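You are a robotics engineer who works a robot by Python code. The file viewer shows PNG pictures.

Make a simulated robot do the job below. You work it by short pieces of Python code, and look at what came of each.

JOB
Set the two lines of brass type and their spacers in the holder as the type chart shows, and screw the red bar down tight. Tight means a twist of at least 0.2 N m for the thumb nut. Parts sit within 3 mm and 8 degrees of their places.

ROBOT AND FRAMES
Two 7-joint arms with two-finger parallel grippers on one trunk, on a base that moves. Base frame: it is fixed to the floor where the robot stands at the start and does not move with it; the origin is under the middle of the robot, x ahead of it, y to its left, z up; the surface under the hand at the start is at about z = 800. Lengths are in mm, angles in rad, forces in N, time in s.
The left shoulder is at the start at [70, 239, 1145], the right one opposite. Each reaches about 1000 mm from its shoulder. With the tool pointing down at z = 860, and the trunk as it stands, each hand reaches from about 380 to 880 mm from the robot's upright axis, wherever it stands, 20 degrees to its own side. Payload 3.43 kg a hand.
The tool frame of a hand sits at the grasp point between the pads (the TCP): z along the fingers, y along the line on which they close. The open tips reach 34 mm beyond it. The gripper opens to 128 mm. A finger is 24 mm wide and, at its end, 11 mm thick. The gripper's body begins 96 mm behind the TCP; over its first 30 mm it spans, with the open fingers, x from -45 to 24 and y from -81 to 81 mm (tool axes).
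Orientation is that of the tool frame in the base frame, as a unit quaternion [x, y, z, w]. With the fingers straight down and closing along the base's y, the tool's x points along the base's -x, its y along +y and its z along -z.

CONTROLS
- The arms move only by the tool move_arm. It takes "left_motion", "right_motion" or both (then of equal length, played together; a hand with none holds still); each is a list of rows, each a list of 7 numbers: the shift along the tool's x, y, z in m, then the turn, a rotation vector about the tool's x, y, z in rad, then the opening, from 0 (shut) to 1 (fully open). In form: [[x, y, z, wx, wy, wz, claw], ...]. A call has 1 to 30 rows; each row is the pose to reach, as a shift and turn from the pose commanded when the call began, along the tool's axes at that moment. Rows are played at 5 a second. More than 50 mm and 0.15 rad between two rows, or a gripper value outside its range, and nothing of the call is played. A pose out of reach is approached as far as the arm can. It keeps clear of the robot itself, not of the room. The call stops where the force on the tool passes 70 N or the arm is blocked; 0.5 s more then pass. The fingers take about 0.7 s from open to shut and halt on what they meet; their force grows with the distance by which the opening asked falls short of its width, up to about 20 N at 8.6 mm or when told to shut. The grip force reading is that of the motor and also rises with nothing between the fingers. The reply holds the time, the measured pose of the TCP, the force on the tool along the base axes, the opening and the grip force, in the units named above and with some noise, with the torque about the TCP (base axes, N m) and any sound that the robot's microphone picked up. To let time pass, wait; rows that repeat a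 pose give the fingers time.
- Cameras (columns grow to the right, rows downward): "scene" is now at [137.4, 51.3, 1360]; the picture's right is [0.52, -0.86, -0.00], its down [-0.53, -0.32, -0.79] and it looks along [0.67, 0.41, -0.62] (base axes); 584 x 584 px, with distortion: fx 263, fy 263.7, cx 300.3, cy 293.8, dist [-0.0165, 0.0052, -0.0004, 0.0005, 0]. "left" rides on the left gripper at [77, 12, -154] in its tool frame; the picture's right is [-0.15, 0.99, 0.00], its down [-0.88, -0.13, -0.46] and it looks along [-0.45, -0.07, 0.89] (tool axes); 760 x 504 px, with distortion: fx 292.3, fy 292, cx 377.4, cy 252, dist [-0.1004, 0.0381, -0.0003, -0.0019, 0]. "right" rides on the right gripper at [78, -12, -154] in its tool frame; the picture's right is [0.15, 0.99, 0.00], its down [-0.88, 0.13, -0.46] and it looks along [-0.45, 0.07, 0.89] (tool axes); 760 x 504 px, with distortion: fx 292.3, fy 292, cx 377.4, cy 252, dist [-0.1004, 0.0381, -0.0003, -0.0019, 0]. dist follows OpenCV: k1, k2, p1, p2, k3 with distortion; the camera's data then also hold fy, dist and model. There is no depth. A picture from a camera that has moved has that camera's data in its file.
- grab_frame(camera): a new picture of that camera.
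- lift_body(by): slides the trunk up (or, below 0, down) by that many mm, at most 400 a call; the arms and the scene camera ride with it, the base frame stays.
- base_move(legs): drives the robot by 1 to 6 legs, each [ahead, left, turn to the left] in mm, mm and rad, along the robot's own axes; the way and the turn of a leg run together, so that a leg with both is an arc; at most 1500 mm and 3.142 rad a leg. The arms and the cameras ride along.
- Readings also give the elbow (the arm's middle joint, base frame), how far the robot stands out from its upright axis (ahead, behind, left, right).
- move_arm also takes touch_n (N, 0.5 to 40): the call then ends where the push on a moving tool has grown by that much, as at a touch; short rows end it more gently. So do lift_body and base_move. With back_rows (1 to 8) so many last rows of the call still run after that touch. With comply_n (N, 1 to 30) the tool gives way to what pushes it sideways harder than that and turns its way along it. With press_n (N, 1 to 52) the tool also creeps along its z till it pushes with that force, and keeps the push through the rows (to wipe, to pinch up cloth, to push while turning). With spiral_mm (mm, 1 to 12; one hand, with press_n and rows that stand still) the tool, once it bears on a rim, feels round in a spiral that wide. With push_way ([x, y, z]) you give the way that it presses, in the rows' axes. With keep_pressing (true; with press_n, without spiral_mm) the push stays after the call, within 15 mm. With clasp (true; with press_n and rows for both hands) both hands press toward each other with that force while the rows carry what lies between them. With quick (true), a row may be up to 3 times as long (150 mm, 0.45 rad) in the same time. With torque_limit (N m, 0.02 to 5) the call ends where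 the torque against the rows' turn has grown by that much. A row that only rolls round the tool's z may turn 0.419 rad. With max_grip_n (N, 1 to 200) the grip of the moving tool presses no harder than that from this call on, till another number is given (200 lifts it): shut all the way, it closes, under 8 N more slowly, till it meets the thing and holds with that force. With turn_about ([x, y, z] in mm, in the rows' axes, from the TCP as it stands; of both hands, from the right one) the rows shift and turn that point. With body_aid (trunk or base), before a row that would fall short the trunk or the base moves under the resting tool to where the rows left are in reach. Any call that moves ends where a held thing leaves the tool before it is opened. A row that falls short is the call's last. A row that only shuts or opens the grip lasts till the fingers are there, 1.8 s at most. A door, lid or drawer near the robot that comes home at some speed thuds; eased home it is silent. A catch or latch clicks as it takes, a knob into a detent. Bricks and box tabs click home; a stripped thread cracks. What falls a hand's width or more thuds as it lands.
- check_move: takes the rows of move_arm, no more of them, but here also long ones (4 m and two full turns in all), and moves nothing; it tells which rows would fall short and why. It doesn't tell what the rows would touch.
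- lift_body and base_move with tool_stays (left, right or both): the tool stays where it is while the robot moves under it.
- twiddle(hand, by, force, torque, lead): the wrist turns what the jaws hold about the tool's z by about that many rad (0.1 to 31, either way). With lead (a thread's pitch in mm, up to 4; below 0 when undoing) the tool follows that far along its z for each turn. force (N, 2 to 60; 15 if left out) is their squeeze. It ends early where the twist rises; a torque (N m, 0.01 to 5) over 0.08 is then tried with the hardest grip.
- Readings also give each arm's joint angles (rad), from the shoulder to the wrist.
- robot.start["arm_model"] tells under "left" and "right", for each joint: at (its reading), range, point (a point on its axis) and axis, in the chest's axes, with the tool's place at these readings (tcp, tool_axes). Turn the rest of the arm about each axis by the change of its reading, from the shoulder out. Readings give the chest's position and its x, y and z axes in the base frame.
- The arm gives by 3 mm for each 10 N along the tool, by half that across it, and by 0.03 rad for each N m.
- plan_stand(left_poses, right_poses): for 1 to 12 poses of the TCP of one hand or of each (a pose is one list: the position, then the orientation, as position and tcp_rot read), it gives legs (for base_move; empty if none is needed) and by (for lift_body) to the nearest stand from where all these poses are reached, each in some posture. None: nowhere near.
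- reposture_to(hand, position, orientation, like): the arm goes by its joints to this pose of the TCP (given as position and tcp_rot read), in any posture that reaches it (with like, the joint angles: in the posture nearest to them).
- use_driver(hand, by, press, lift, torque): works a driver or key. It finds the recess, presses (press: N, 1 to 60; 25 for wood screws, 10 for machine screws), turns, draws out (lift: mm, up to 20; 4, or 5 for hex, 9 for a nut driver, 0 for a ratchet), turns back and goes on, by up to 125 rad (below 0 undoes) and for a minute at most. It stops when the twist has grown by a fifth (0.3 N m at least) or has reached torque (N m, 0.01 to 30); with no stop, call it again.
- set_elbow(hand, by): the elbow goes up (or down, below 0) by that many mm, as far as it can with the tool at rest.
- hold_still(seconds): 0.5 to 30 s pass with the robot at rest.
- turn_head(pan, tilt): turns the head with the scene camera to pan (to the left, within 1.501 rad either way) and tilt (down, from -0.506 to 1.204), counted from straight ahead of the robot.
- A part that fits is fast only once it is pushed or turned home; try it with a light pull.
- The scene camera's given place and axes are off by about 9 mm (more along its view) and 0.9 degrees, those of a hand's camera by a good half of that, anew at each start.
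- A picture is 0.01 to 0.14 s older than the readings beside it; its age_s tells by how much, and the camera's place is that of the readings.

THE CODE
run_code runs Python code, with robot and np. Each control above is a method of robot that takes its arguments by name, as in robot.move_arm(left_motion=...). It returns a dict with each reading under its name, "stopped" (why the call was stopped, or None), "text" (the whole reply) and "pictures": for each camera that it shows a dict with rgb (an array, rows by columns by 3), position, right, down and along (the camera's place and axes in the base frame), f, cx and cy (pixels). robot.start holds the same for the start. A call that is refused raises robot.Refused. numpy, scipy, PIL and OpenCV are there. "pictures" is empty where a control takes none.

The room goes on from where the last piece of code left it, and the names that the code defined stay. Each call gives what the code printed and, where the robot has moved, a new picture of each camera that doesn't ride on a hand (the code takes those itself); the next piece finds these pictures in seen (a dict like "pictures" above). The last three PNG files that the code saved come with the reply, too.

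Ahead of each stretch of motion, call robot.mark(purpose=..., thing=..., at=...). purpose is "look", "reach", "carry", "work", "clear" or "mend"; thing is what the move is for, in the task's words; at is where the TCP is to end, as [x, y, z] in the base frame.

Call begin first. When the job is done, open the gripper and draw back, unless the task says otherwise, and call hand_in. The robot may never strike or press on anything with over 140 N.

Request:
begin()

```text
The code runs in /workdir/runs/start0.
clock: 0.0
left_position: [498.2, 435.6, 1159.6]
left_tcp_rot: [-0.001, 1.0, 0.0, 0.0]
left_wrist_force: [0.2, -0.5, -0.1]
left_torque: [0.02, 0.0, 0.0]
left_grip_width: 128.2
left_finger_force: 0.1
left_joint angles: [-0.298, 2.251, 0.459, 1.803, 2.215, -1.492, 0.469]
left_elbow: [182.5, 563.6, 1406.9]
right_position: [507.6, -117.9, 1063.5]
right_tcp_rot: [0.0, 1.0, -0.001, -0.001]
right_wrist_force: [0.1, 0.5, -0.2]
right_torque: [-0.03, 0.01, -0.01]
right_grip_width: 128.0
right_finger_force: 0.0
right_joint angles: [1.763, 0.564, -1.367, 1.991, -1.295, 1.778, -1.669]
right_elbow: [440.3, -441.7, 1223.3]
trunk travel left (down, up): [-625.0, 315.0]
robot x, y, heading: [0.7, -0.5, -0.001]
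stands out: [554.0, 299.0, 652.0, 513.0]
chest position: [5.0, 1.3, 1145.2]
chest axes: [[1.0, 0.0, -0.0035], [0.0, 1.0, -0.0009], [0.0035, 0.0009, 1.0]]
head pan, tilt: [0.545, 0.661]
at 0 s; pictures: scene
```

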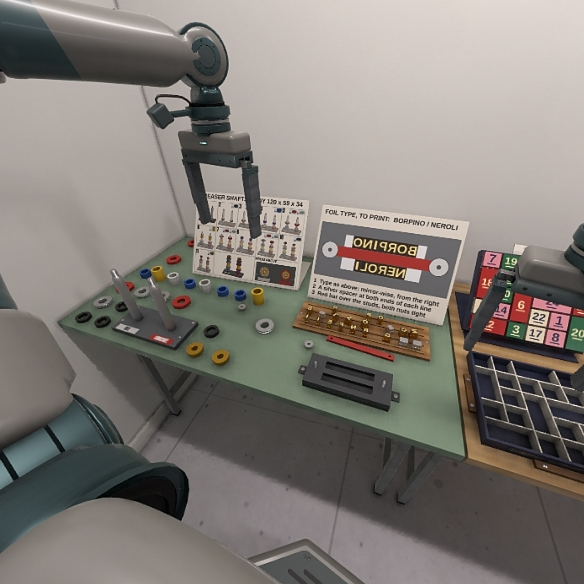

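```python
from PIL import Image
import cv2, json
print(robot.start.keys())
print({k:v for k,v in robot.start.items() if k not in ('pictures','text')})
def save(p,name,scale=1,crop=None):
    im=Image.fromarray(p['rgb'])
    if crop: im=im.crop(crop)
    if scale!=1: im=im.resize((int(im.width*scale),int(im.height*scale)),Image.LANCZOS)
    im.save(name)
r=robot.grab_frame(camera='scene'); print(r.keys()); S0=r['pictures']['scene']
print({k:v for k,v in S0.items() if k!='rgb'})
save(S0,'s0.png',5,(280,190,480,430))
L0=robot.grab_frame(camera='left')['pictures']['left']; save(L0,'l0.png',1.5)
R0=robot.grab_frame(camera='right')['pictures']['right']; save(R0,'r0.png',1.5)
print({k:v for k,v in L0.items() if k!='rgb'})
print({k:v for k,v in R0.items() if k!='rgb'})
```

```text
dict_keys(['stopped', 'text', 'clock', 'left_position', 'left_tcp_rot', 'left_wrist_force', 'left_torque', 'left_grip_width', 'left_finger_force', 'left_joint angles', 'left_elbow', 'right_position', 'right_tcp_rot', 'right_wrist_force', 'right_torque', 'right_grip_width', 'right_finger_force', 'right_joint angles', 'right_elbow', 'trunk travel left (down, up)', 'robot x, y, heading', 'stands out', 'chest position', 'chest axes', 'head pan, tilt', 'pictures', 'arm_model'])
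{'stopped': None, 'clock': 0.0, 'left_position': [498.2, 435.6, 1159.6], 'left_tcp_rot': [-0.001, 1.0, 0.0, 0.0], 'left_wrist_force': [0.2, -0.5, -0.1], 'left_torque': [0.02, 0.0, 0.0], 'left_grip_width': 128.2, 'left_finger_force': 0.1, 'left_joint angles': [-0.298, 2.251, 0.459, 1.803, 2.215, -1.492, 0.469], 'left_elbow': [182.5, 563.6, 1406.9], 'right_position': [507.6, -117.9, 1063.5], 'right_tcp_rot': [0.0, 1.0, -0.001, -0.001], 'right_wrist_force': [0.1, 0.5, -0.2], 'right_torque': [-0.03, 0.01, -0.01], 'right_grip_width': 128.0, 'right_finger_force': 0.0, 'right_joint angles': [1.763, 0.564, -1.367, 1.991, -1.295, 1.778, -1.669], 'right_elbow': [440.3, -441.7, 1223.3], 'trunk travel left (down, up)': [-625.0, 315.0], 'robot x, y, heading': [0.7, -0.5, -0.001], 'stands out': [554.0, 299.0, 652.0, 513.0], 'chest position': [5.0, 1.3, 1145.2], 'chest axes': [[1.0, 0.0, -0.0035], [0.0, 1.0, -0.0009], [0.0035, 0.0009, 1.0]], 'head pan, tilt': [0.545, 0.661], 'arm_model': {'left': {'at': [-0.29932, 2.252, 0.45972, 1.80275, 2.2157, -1.49295, 0.46984], 'range': [[-1.15192, 2.96706], [-0.40143, 2.56563], [-2.56563, 2.56563], [0.03491, 2.51327], [-2.86234, 2.86234], [-2.00713, 2.00713], [-3.00197, 3.00197]], 'point': [[66.0, 162.2, 0.7], [66.0, 238.4, 0.8], [89.5, 338.1, 78.3], [175.8, 561.8, 261.4], [284.7, 535.9, 273.3], [488.4, 432.8, 256.7], [488.8, 432.8, 201.7]], 'axis': [[0.0, -1.0, -0.0009], [0.9566, 0.0003, -0.2915], [-0.1835, -0.7763, -0.6031], [0.2215, 0.5651, -0.7948], [-0.8899, 0.4504, 0.0723], [-0.4518, -0.8921, -0.0039], [-0.0066, -0.001, 1.0]], 'slides': [False, False, False, False, False, False, False], 'tcp': [490.0, 433.0, 20.7], 'tool_axes': [[-1.0, -0.0009, -0.0066], [-0.001, 1.0, 0.001], [0.0066, 0.001, -1.0]]}, 'right': {'at': [1.76226, 0.56426, -1.36677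, 1.99072, -1.29521, 1.77901, -1.66923], 'range': [[-1.15192, 2.96706], [-0.40143, 2.56563], [-2.56563, 2.56563], [0.03491, 2.51327], [-2.86234, 2.86234], [-2.00713, 2.00713], [-3.00197, 3.00197]], 'point': [[66.0, -164.4, 0.4], [66.0, -240.5, 0.4], [172.5, -309.3, 21.4], [436.6, -442.7, 80.1], [477.9, -342.8, 111.4], [499.6, -119.9, 159.1], [500.0, -119.9, 104.1]], 'axis': [[0.0, -1.0, -0.0009], [0.1938, 0.0009, -0.981], [0.829, -0.5349, 0.1633], [-0.2961, -0.1721, 0.9395], [0.0952, 0.9734, 0.2083], [-0.9951, 0.0986, -0.0059], [0.0061, 0.0009, -1.0]], 'slides': [False, False, False, False, False, False, False], 'tcp': [501.1, -119.7, -76.9], 'tool_axes': [[-1.0, 0.0003, -0.0061], [0.0003, 1.0, 0.0009], [0.0061, 0.0009, -1.0]]}}}
dict_keys(['stopped', 'text', 'taken', 'pictures'])
{'position': array([ 137.4,   51.3, 1360. ]), 'right': array([ 0.5177, -0.8555, -0.001 ]), 'down': array([-0.5278, -0.3184, -0.7874]), 'along': array([ 0.6734,  0.4082, -0.6164]), 'f': 263.0, 'cx': 300.3, 'cy': 293.8, 'fy': 263.7, 'dist': array([-0.0165,  0.0052, -0.0004,  0.0005,  0.    ]), 'model': 'radial', 'age_s': 0.054}
{'position': array([ 420.4,  449. , 1315.2]), 'right': array([ 0.1455,  0.9894, -0.0011]), 'down': array([ 0.8816, -0.1292,  0.4541]), 'along': array([ 0.4492, -0.0671, -0.891 ]), 'f': 292.3, 'cx': 377.4, 'cy': 252.0, 'fy': 292.0, 'dist': array([-0.1004,  0.0381, -0.0003, -0.0019,  0.    ]), 'model': 'radial', 'age_s': 0.036}
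{'position': array([ 432.7, -129.3, 1217.5]), 'right': array([-1.460e-01,  9.893e-01, -9.000e-04]), 'down': array([0.8803, 0.1303, 0.4561]), 'along': array([ 0.4513,  0.0658, -0.8899]), 'f': 292.3, 'cx': 377.4, 'cy': 252.0, 'fy': 292.0, 'dist': array([-0.1004,  0.0381, -0.0003, -0.0019,  0.    ]), 'model': 'radial', 'age_s': 0.055}
at 0 s; pictures: s0.png, l0.png, r0.png
```

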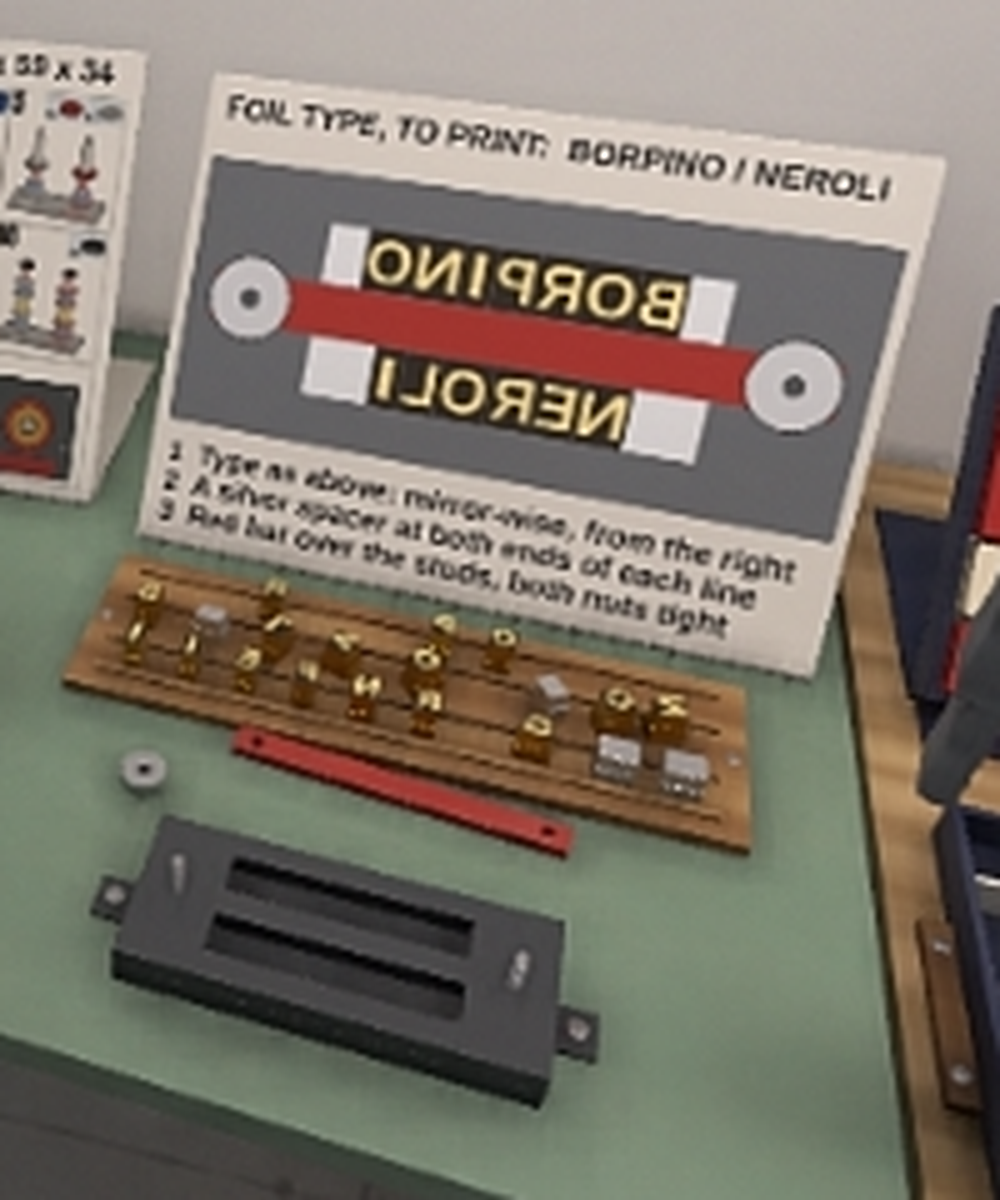

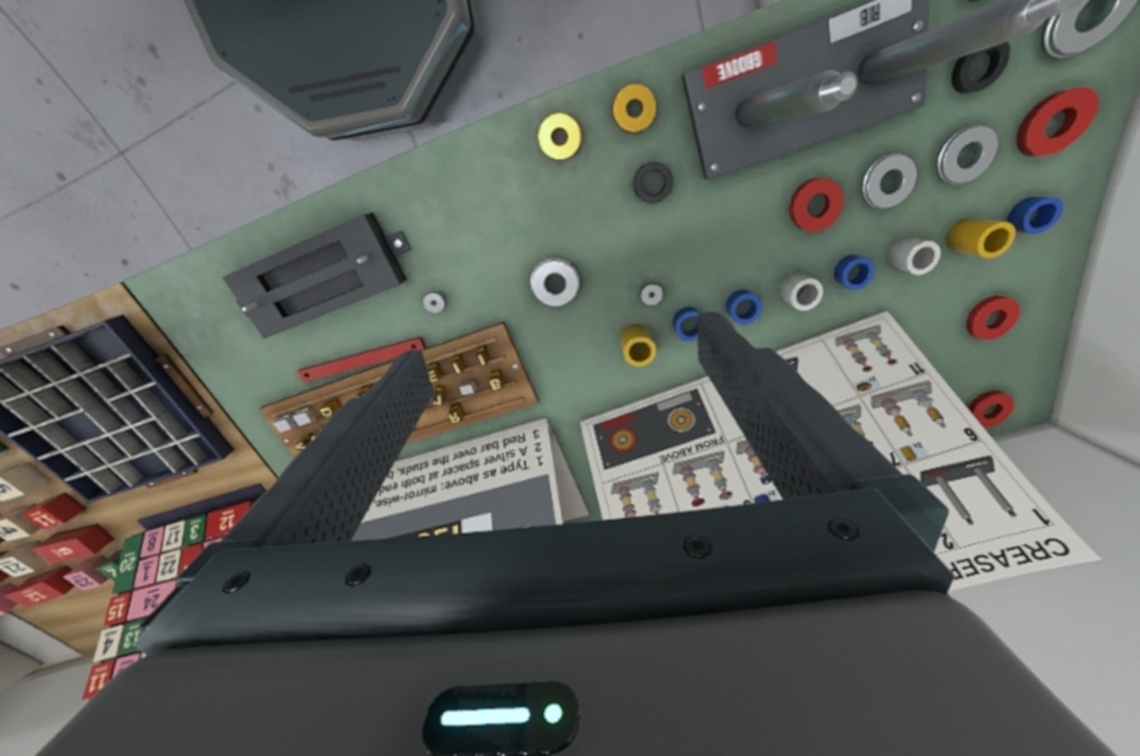

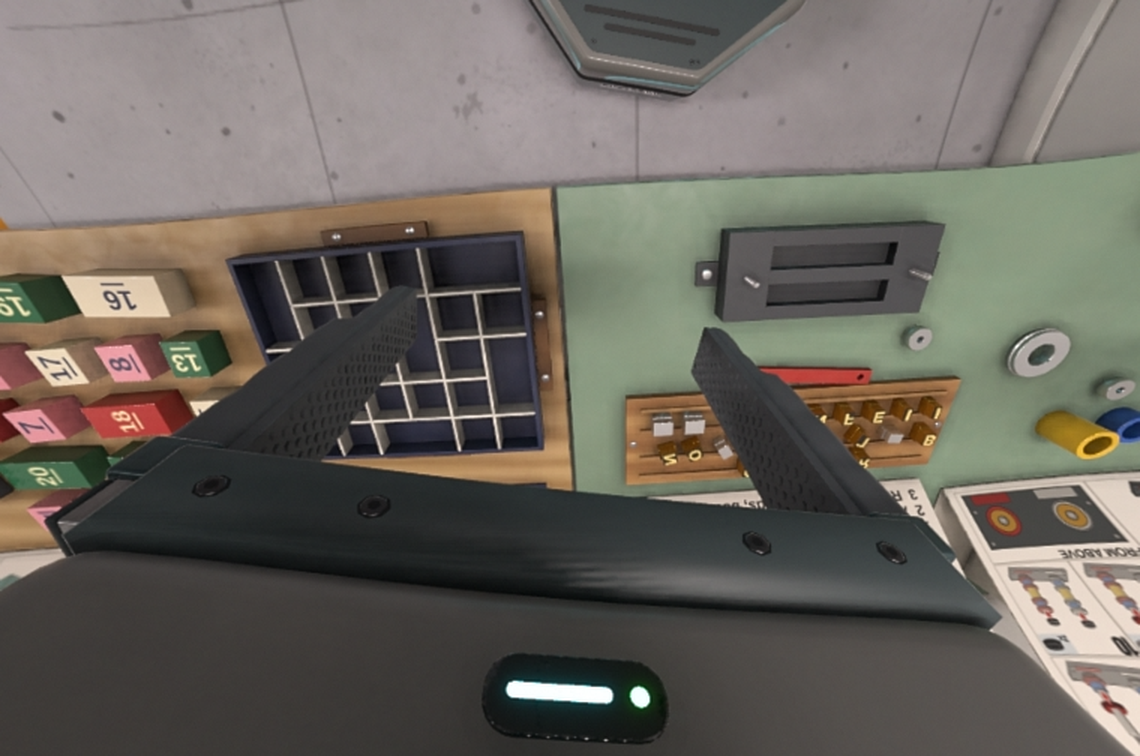

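```python
from scipy.spatial.transform import Rotation as Rot
def Kof(p): return np.array([[p['f'],0,p['cx']],[0,p.get('fy',p['f']),p['cy']],[0,0,1.]])
def Rc(p):
    M=np.array([p['right'],p['down'],p['along']],float).T
    U,_,Vt=np.linalg.svd(M); return U@Vt
def ray(p,u,v):
    xy=cv2.undistortPointsIter(np.array([[[u,v]]],float),Kof(p),np.array(p['dist'],float),None,None,(3,100,1e-9))[0,0]
    d=Rc(p)@np.array([xy[0],xy[1],1]); return np.array(p['position'],float),d/np.linalg.norm(d)
def onz(p,u,v,z):
    o,d=ray(p,u,v); return o+d*(z-o[2])/d[2]
def proj(p,X):
    X=np.atleast_2d(np.array(X,float)); Y=(X-p['position'])@Rc(p)
    uv,_=cv2.projectPoints(Y,np.zeros(3),np.zeros(3),Kof(p),np.array(p['dist'],float)); return uv[:,0]
def tri(obs):
    A=np.zeros((3,3));b=np.zeros(3);rs=[]
    for p,u,v in obs:
        o,d=ray(p,u,v);M=np.eye(3)-np.outer(d,d);A+=M;b+=M@o;rs.append((o,d,M))
    X=np.linalg.solve(A,b); return X,[round(float(np.linalg.norm(M@(X-o))),1) for o,d,M in rs]
np.set_printoptions(precision=1,suppress=True)
s=lambda u,v:(S0,280+(u+.5)/5-.5,190+(v+.5)/5-.5)
l=lambda u,v:(L0,(u+.5)/1.5-.5,(v+.5)/1.5-.5)
r_=lambda u,v:(R0,(u+.5)/1.5-.5,(v+.5)/1.5-.5)
print('nut1',tri([s(143,769),l(433,302),r_(920,339)]))
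print('nut2',tri([(S0,241,306),l(651,294),r_(1120,390)]))
print('screwL',tri([s(115,894),l(399,242)]))
print('screwR',tri([s(579,1028),r_(707,274)]))
print('studL top',tri([s(177,858),l(362,260),r_(930,276)]))
print('studR top',tri([s(521,957),l(246,308),r_(756,285)]))
print('hold FL',tri([s(165,816),l(402,282),r_(922,311)]))
print('hold FR',tri([s(566,921),l(265,337),r_(722,321)]))
print('hold NL',tri([s(112,948),l(366,213),r_(944,223)]))
print('hold NR',tri([s(547,1073),l(223,277),r_(728,229)]))
print('tray NL',tri([s(65,682),l(504,323),r_(961,378)]))
print('tray NR',tri([s(752,848),l(261,408),r_(626,396)]))
print('bar hole L',tri([s(258,741),r_(860,377)]))
print('bar hole R',tri([s(548,831),l(306,375)]))
print('chart TL',tri([s(217,72),s(217,72),]) if 0 else '')
save(R0,'r0.png',5,(400,130,680,340))
save(L0,'l0.png',4,(130,120,460,330))
```

```text
nut1 (array([546.3, 271. , 816.3]), [10.9, 2.4, 12.1])
nut2 (array([570.6, 526.9, 818. ]), [9.2, 5.4, 12.0])
screwL (array([475.3, 251.4, 820.7]), [1.5, 1.5])
screwR (array([517.9,  26.7, 812.3]), [12.9, 12.9])
studL top (array([480.5, 217.3, 848.7]), [11.3, 2.2, 13.1])
studR top (array([513.4,  60.3, 846.7]), [12.5, 0.7, 12.2])
hold FL (array([515.5, 244.2, 827.7]), [9.8, 1.9, 11.3])
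hold FR (array([557.5,  49. , 825.8]), [13.3, 1.7, 12.6])
hold NL (array([435.9, 226.4, 825.3]), [11.9, 2.2, 13.5])
hold NR (array([476.3,  31.9, 826.3]), [15.9, 1.5, 16.6])
tray NL (array([584.9, 347.5, 811.3]), [8.7, 3.7, 11.6])
tray NR (array([662.6, -21.3, 808.4]), [14.8, 2.2, 13.7])
bar hole L (array([600.6, 230.3, 809. ]), [11.4, 11.4])
bar hole R (array([615.4,  80.9, 827.5]), [2.2, 2.2])
chart TL
at 0 s; pictures: r0.png, l0.png
```

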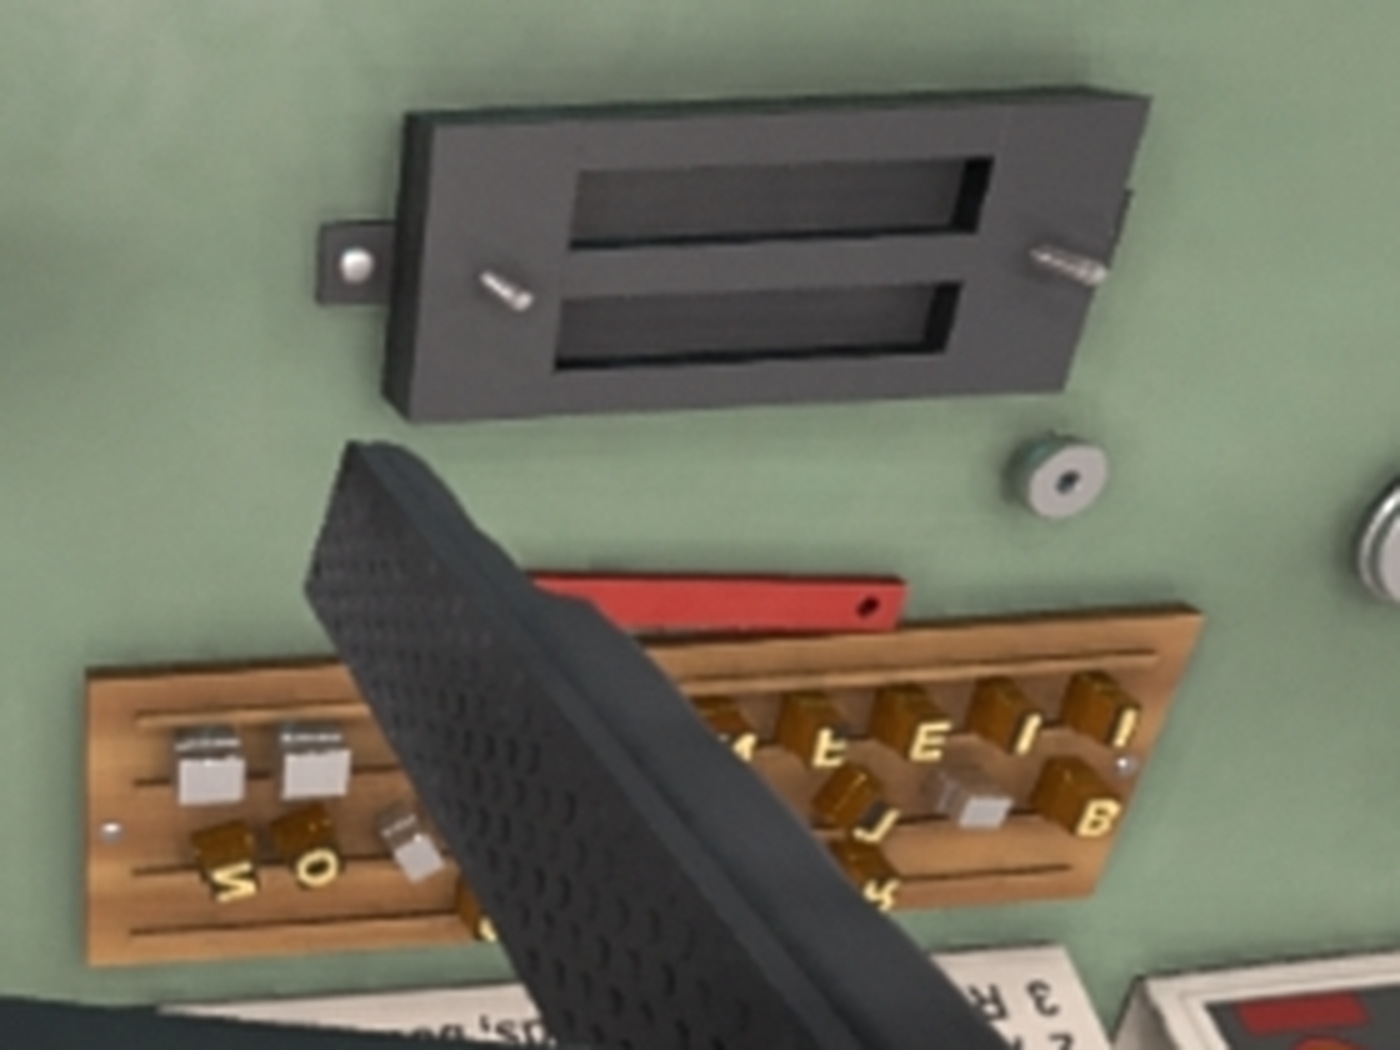

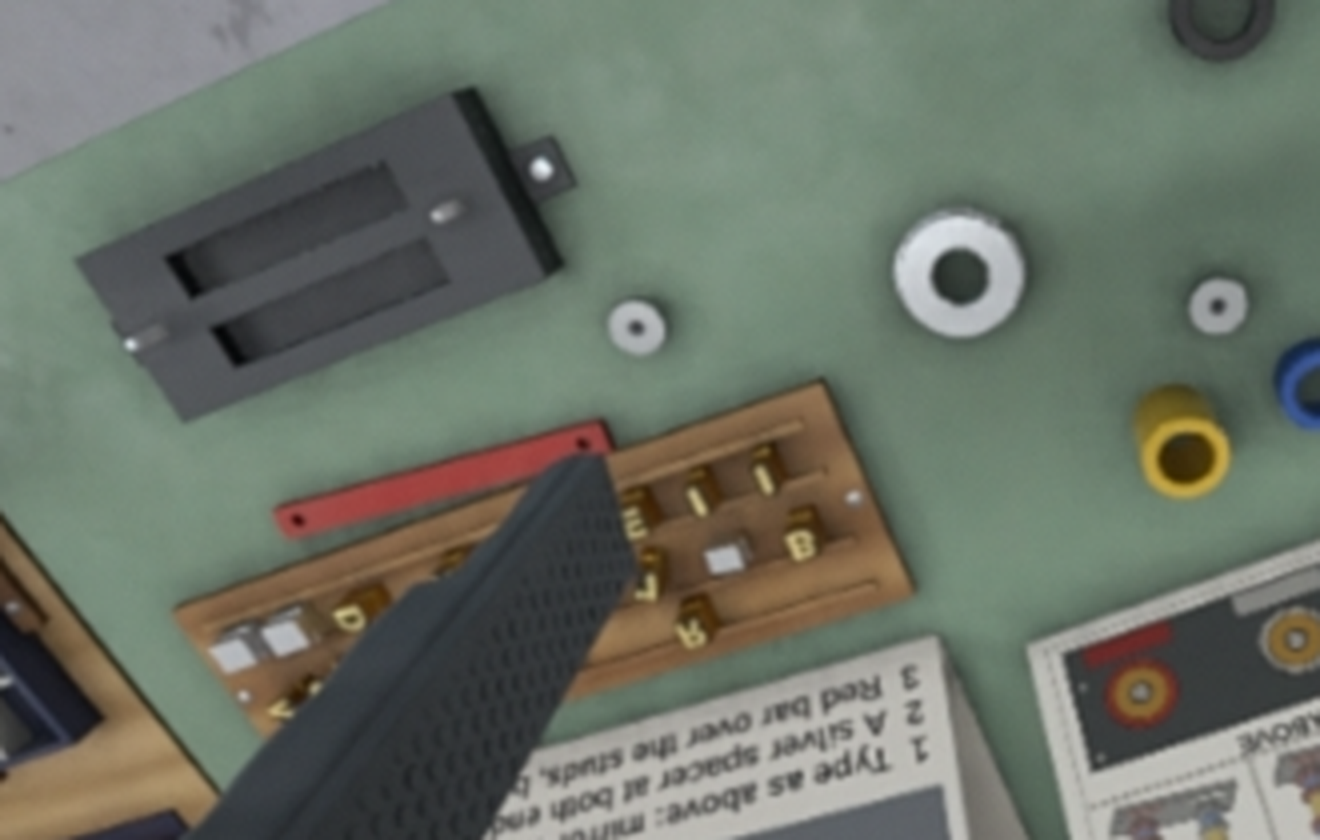

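```python
def grab(cam,n=1):
    ps=[robot.grab_frame(camera=cam)['pictures'][cam] for i in range(n)]
    p=dict(ps[0]); p['rgb']=np.clip(np.mean([q['rgb'].astype(float) for q in ps],0)+.5,0,255).astype(np.uint8)
    for k in ('position','right','down','along'): p[k]=np.mean([q[k] for q in ps],0)
    p['all']=[(q['position'],q['right'],q['down'],q['along']) for q in ps]
    return p
S0=grab('scene',6); L0=grab('left',6); R0=grab('right',6)
print(np.array([a[0] for a in L0['all']]))
with np.printoptions(precision=4): print(np.array([a[1] for a in L0['all']]))
save(S0,'s0.png',7,(300,195,475,335))
BL=onz(*s(137,535),803);BR=onz(*s(812,680),803)
print(BL,BR,np.linalg.norm(BL-BR))
e=(BR-BL)/np.linalg.norm(BR-BL)
for B,T in ((BL,s(217,72)),(BR,s(945,157))):
    o,d=ray(*T); t=((B-o)@e)/(d@e); print(o+t*d)
print(onz(*s(125,555),808),onz(*s(748,688),808),onz(*s(65,682),808),onz(*s(752,848),808))
print(robot.grab_frame(camera='left')['text'])
```

```text
[[ 420.4  449.  1315.2]
 [ 420.4  449.  1315.2]
 [ 420.4  449.  1315.2]
 [ 420.4  449.  1315.2]
 [ 420.4  449.  1315.2]
 [ 420.4  449.  1315.2]]
[[ 0.1455  0.9894 -0.0011]
 [ 0.1455  0.9894 -0.0011]
 [ 0.1455  0.9894 -0.0011]
 [ 0.1455  0.9894 -0.0011]
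 [ 0.1455  0.9894 -0.0011]
 [ 0.1455  0.9894 -0.0011]]
[744.5 392.8 803. ] [832.8 -21.5 803. ] 423.5984902213782
[ 894.8  424.8 1066.5]
[ 987.6   11.5 1066.1]
[716.7 385.9 808. ] [800.   10.5 808. ] [597.3 356.8 808. ] [679.2 -13.  808. ]
taken
at 0 s; pictures: s0.png
```

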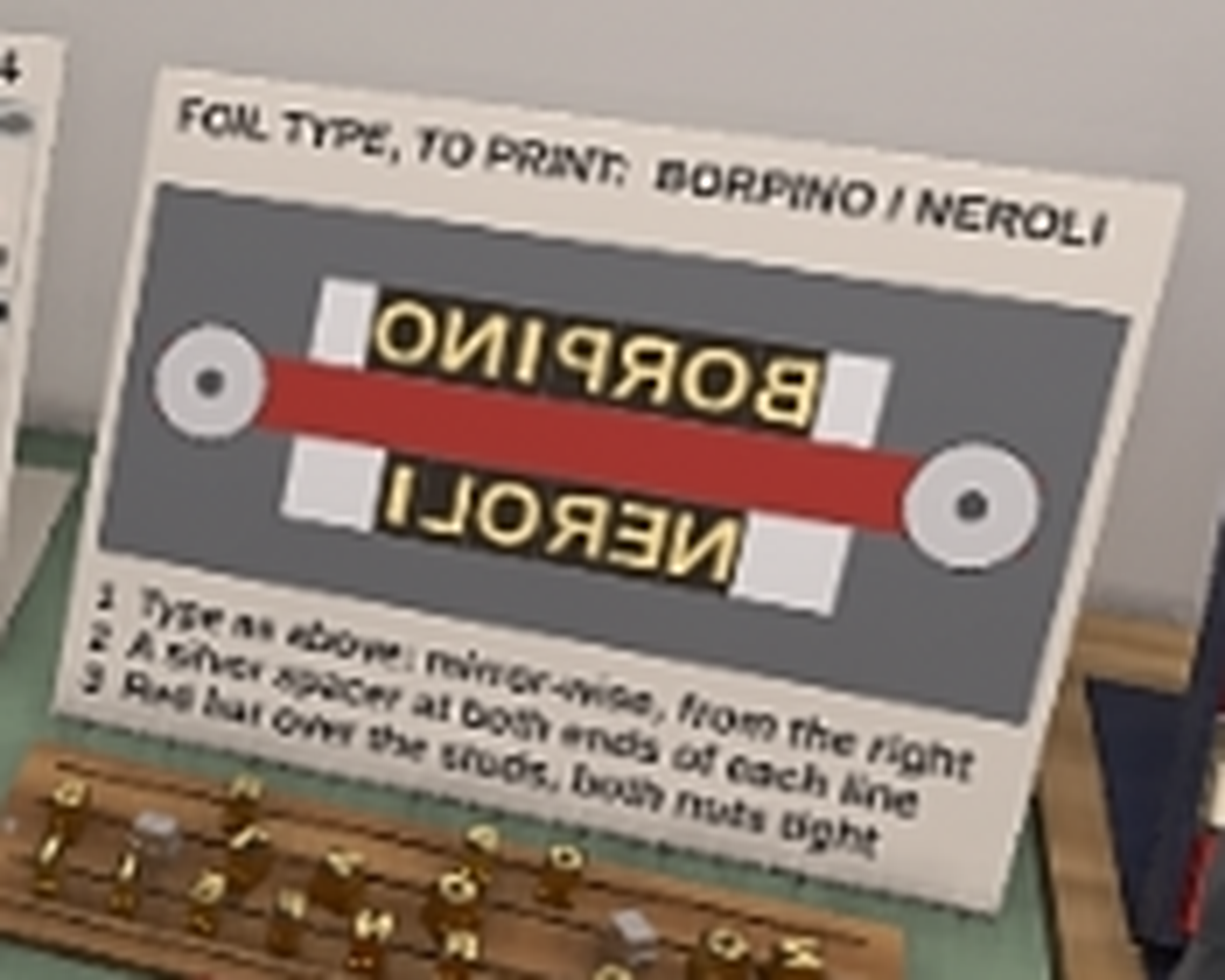

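```python
RD=np.array([[-1,0,0],[0,1,0],[0,0,-1.]])
def Rz(a): return Rot.from_rotvec([0,0,a]).as_matrix()
def Rdown(deg): return Rz(np.radians(deg))@RD
state={'r':robot.start}
def meas(hand='left',r=None):
    r=r or state['r']; return np.array(r[hand+'_position'],float),Rot.from_quat(r[hand+'_tcp_rot']).as_matrix()
def yaw_of(R): 
    M=R@RD.T; return np.degrees(np.arctan2(M[1,0]-M[0,1],M[0,0]+M[1,1]))
def tilt_of(R): return np.degrees(R[:2,2])
def brief(r,hand='left'):
    p,R=meas(hand,r)
    print('t',r['clock'],'pos',p,'yaw %.2f'%yaw_of(R),'tilt',np.round(tilt_of(R),2).tolist(),'F',r[hand+'_wrist_force'],'T',r[hand+'_torque'],'w',r[hand+'_grip_width'],'gf',r[hand+'_finger_force'],'stop',r['stopped'])
grip={'left':1.0,'right':1.0}
def rows_line(p0,R0_,p1,R1,g0,g1,step=40,rstep=0.12,nmin=2):
    rv=Rot.from_matrix(R0_.T@R1).as_rotvec(); d=R0_.T@(p1-p0)
    n=max(nmin,int(np.ceil(1.2*max(np.linalg.norm(d)/step,np.linalg.norm(rv)/rstep))))
    t=np.arange(1,n+1)/n; u=0.6*t+0.4*(3*t**2-2*t**3)
    return [[*(d*k/1000),*(rv*k),g0+(g1-g0)*k] for k in u]
def go(p1,R1,g=None,hand='left',step=40,**kw):
    p0,R0_=meas(hand); g=grip[hand] if g is None else g
    rows=rows_line(p0,R0_,np.array(p1,float),R1,grip[hand],g,step)
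    r=robot.move_arm(**{hand+'_motion':[[float(x) for x in q] for q in rows]},**kw); grip[hand]=g; state['r']=r; brief(r,hand); return r
views={'L0':L0}; L0['r']=robot.start
def look(name,n=4,hand='left'):
    p=grab(hand,n); p['r']=state['r']; views[name]=p; return p
robot.mark(purpose='look',thing='holder, thumb nuts and brass type',at=[560,160,915])
r=go([545,340,1010],Rdown(6),0.6); print(r['text']); look('A')
r=go([560,160,915],Rdown(12),0.27); look('B')
save(views['A'],'a.png',2); save(views['B'],'b.png',2)
print({k:v for k,v in views['B'].items() if k not in('rgb','r')})
```

```text
t 2.5 pos [ 544.7  337.7 1012. ] yaw 5.73 tilt [0.01, -0.11] F [0.3, 0.8, -0.3] T [-0.01, 0.0, 0.0] w 76.7 gf 0.1 stop None
clock: 2.5
left_position: [544.7, 337.7, 1012.0]
left_tcp_rot: [-0.05, 0.999, -0.001, 0.0]
left_wrist_force: [0.3, 0.8, -0.3]
left_torque: [-0.01, 0.0, 0.0]
left_grip_width: 76.7
left_finger_force: 0.1
left_joint angles: [-0.672, 2.367, 0.569, 1.943, 2.07, -1.136, 0.84]
left_elbow: [291.3, 525.5, 1378.0]
right_position: [508.4, -118.5, 1063.2]
right_tcp_rot: [0.0, 1.0, -0.001, -0.001]
right_wrist_force: [-0.3, 0.0, 0.0]
right_torque: [0.05, 0.01, 0.0]
right_grip_width: 128.0
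right_finger_force: 0.1
right_joint angles: [1.763, 0.564, -1.367, 1.991, -1.295, 1.78, -1.669]
right_elbow: [440.3, -441.7, 1223.3]
left joints allow a turn about the tool's z of: [4.014, -2.269]
trunk travel left (down, up): [-625.0, 315.0]
robot x, y, heading: [0.7, -0.5, -0.001]
stands out: [603.0, 299.0, 616.0, 514.0]
chest position: [5.5, 1.0, 1145.2]
chest axes: [[1.0, 0.0, -0.0039], [0.0, 1.0, -0.0007], [0.0039, 0.0007, 1.0]]
head pan, tilt: [0.545, 0.661]
t 4.5 pos [559.9 170.4 918.4] yaw 12.06 tilt [-0.1, -0.13] F [1.2, 0.0, 0.3] T [-0.02, -0.03, -0.02] w 34.7 gf 0.2 stop None
{'position': array([ 481.3,  167.1, 1073.8]), 'right': array([-0.1,  1. , -0. ]), 'down': array([0.9, 0.1, 0.5]), 'along': array([ 0.5,  0. , -0.9]), 'f': 292.3, 'cx': 377.4, 'cy': 252.0, 'fy': 292.0, 'dist': array([-0.1,  0. , -0. , -0. ,  0. ]), 'model': 'radial', 'age_s': 0.031, 'all': [(array([ 481.3,  167.1, 1073.8]), array([-0.1,  1. , -0. ]), array([0.9, 0.1, 0.5]), array([ 0.5,  0. , -0.9])), (array([ 481.3,  167.1, 1073.8]), array([-0.1,  1. , -0. ]), array([0.9, 0.1, 0.5]), array([ 0.5,  0. , -0.9])), (array([ 481.3,  167.1, 1073.8]), array([-0.1,  1. , -0. ]), array([0.9, 0.1, 0.5]), array([ 0.5,  0. , -0.9])), (array([ 481.3,  167.1, 1073.8]), array([-0.1,  1. , -0. ]), array([0.9, 0.1, 0.5]), array([ 0.5,  0. , -0.9]))]}
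at 5 s; pictures: scene, a.png, b.png
```

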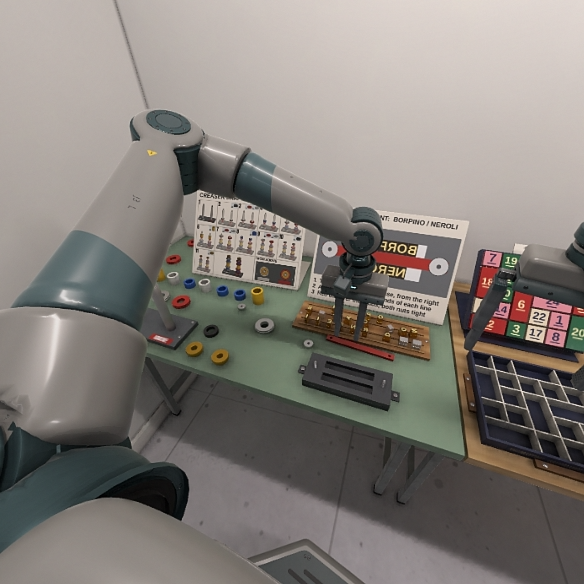

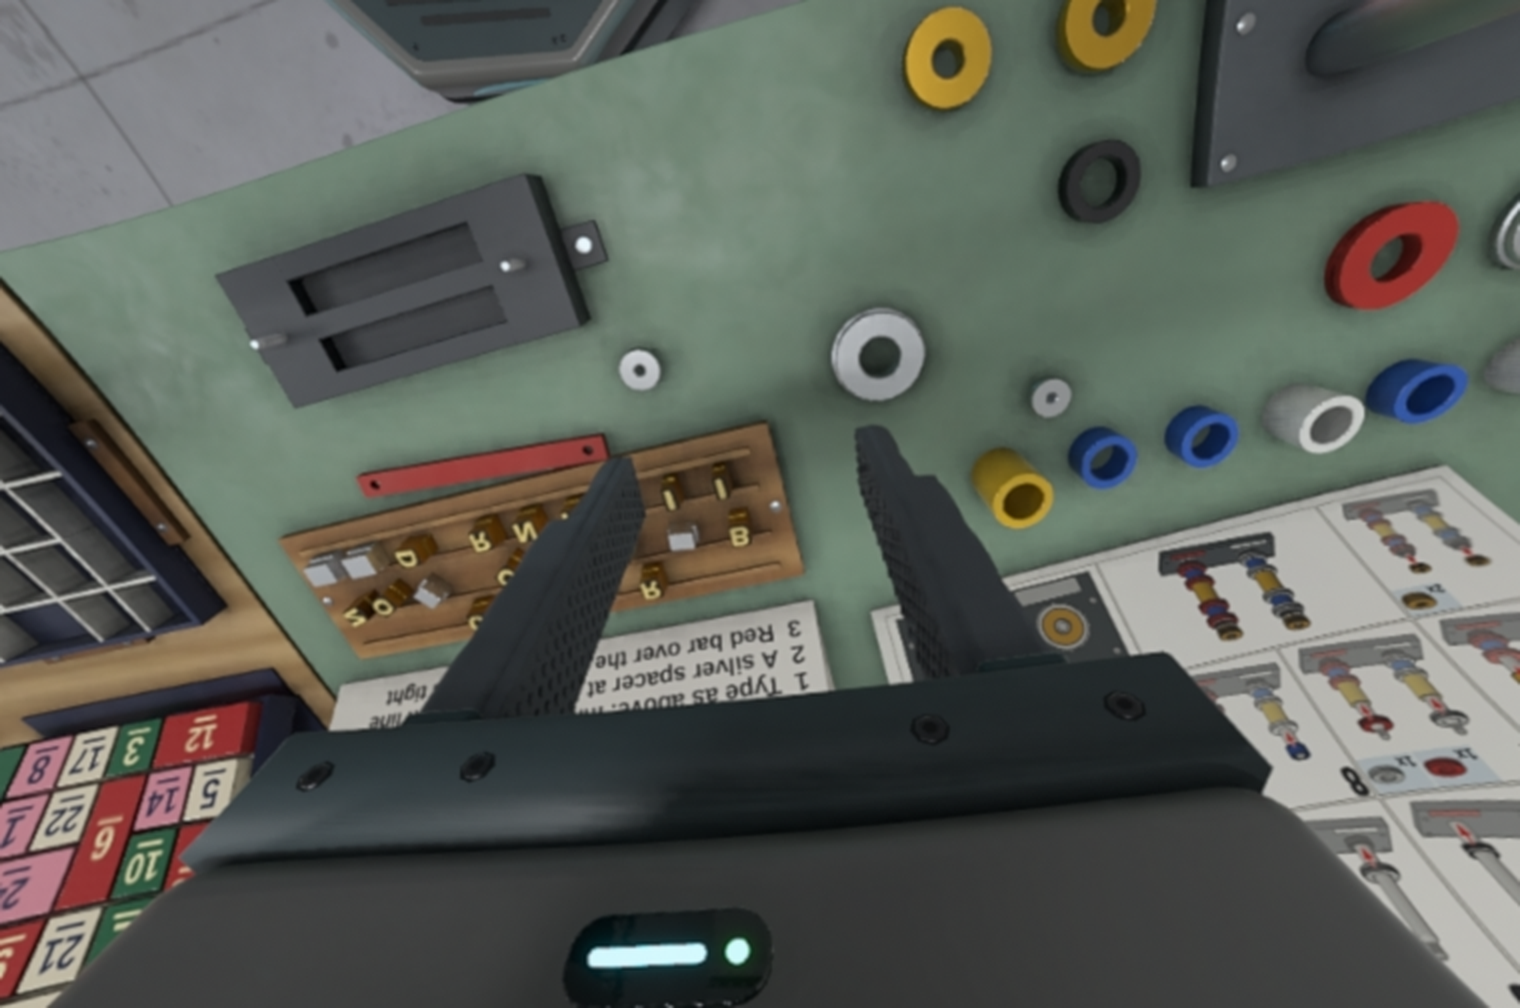

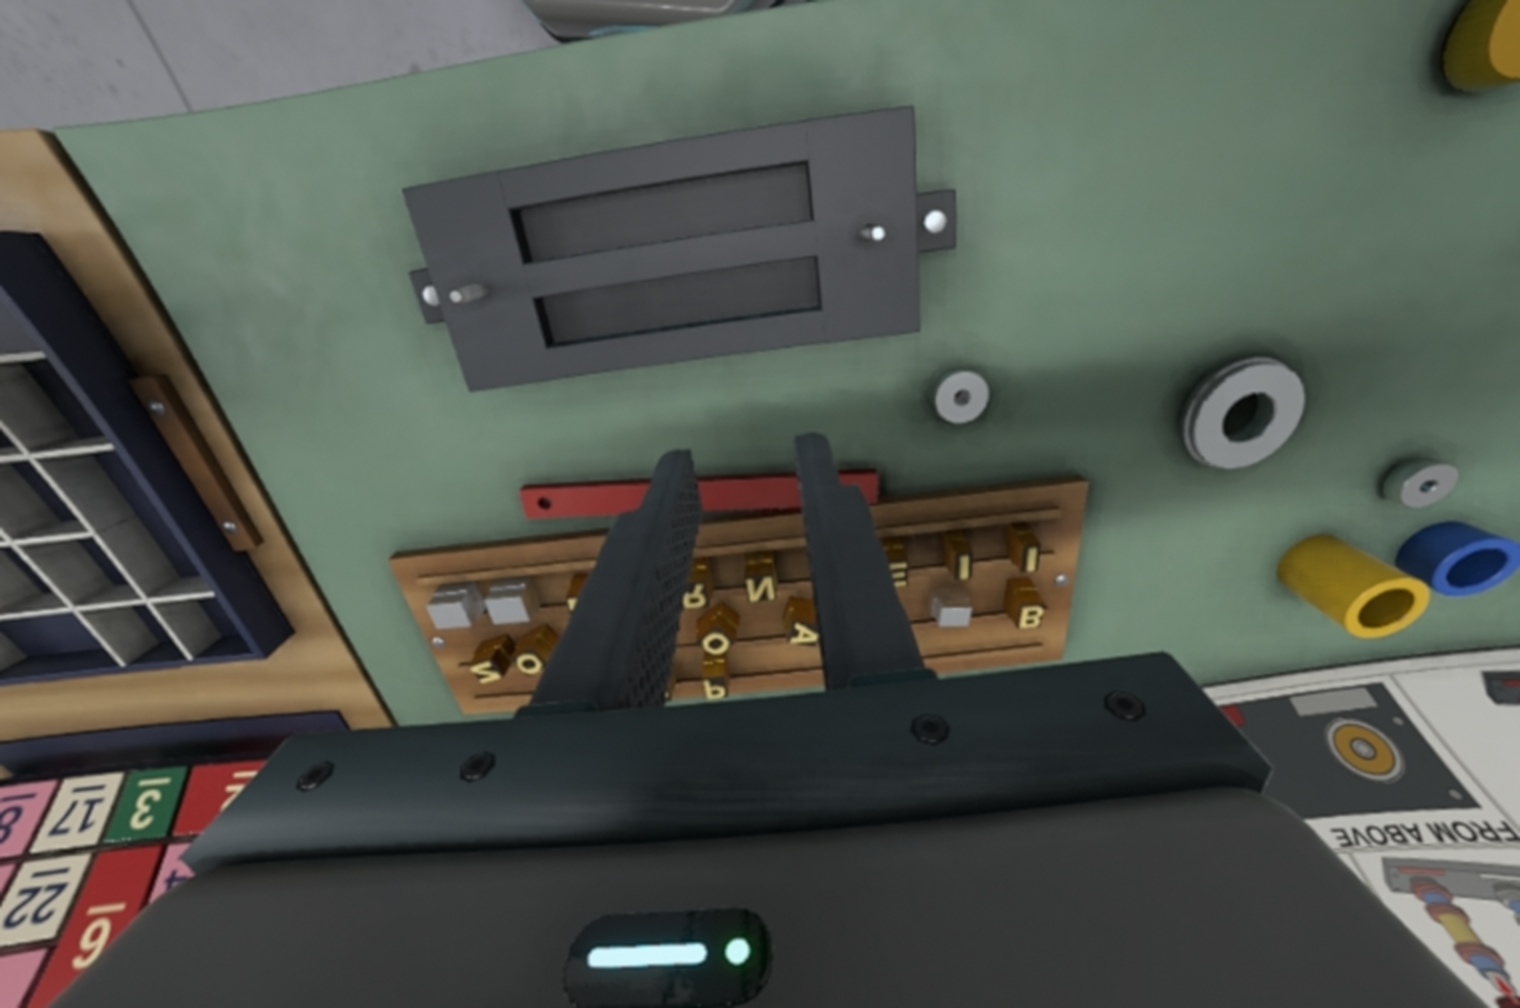

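```python
print(r['text'])
rows=rows_line(np.array([544.7,337.7,1012.]),Rdown(5.73),np.array([560,160,915.]),Rdown(12),0.6,0.27)
with np.printoptions(precision=4): print(np.array(rows))
p=grab('left',1); print(p['position'], views['B']['position'])
print(robot.check_move(left_motion=[[0,0,0,0,0,0,0.27]])['text'])
save(views['B'],'b.png',5,(190,40,500,220))
```

```text
clock: 4.5
left_position: [559.9, 170.4, 918.4]
left_tcp_rot: [-0.105, 0.994, -0.001, -0.001]
left_wrist_force: [1.2, 0.0, 0.3]
left_torque: [-0.02, -0.03, -0.02]
left_grip_width: 34.7
left_finger_force: 0.2
left_joint angles: [-1.147, 2.557, 1.025, 1.943, 1.806, -1.173, 1.422]
left_elbow: [417.8, 452.3, 1281.8]
left hand out of reach, approached as far as the arm can: row 7 (row 7: joint 1, 2 at its end (1 is at the shoulder); short by 11.0 mm and 0.0 rad)
right_position: [508.5, -118.0, 1064.6]
right_tcp_rot: [0.0, 1.0, 0.0, -0.001]
right_wrist_force: [-0.2, -0.4, -0.1]
right_torque: [0.02, 0.02, -0.02]
right_grip_width: 128.0
right_finger_force: 0.0
right_joint angles: [1.766, 0.564, -1.365, 1.991, -1.292, 1.782, -1.667]
right_elbow: [441.0, -440.2, 1223.0]
left joints allow a turn about the tool's z of: [4.363, -1.571]
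trunk travel left (down, up): [-625.0, 315.0]
robot x, y, heading: [0.7, -0.5, -0.001]
stands out: [612.0, 299.0, 535.0, 514.0]
chest position: [4.8, 0.3, 1143.3]
chest axes: [[1.0, 0.0, -0.004], [0.0, 1.0, -0.0001], [0.004, 0.0001, 1.0]]
head pan, tilt: [0.545, 0.661]
[[ 0.0003 -0.0192  0.0105  0.      0.     -0.0118  0.5644]
 [ 0.0006 -0.0447  0.0243  0.      0.     -0.0274  0.5173]
 [ 0.001  -0.0739  0.0402  0.      0.     -0.0454  0.4632]
 [ 0.0015 -0.1044  0.0568  0.      0.     -0.0641  0.4068]
 [ 0.0019 -0.1336  0.0727  0.      0.     -0.082   0.3527]
 [ 0.0022 -0.1591  0.0865  0.      0.     -0.0976  0.3056]
 [ 0.0025 -0.1783  0.097   0.      0.     -0.1094  0.27  ]]
[ 481.3  167.1 1073.8] [ 481.3  167.1 1073.8]
every row is in reach
at 5 s; pictures: scene, b.png
```

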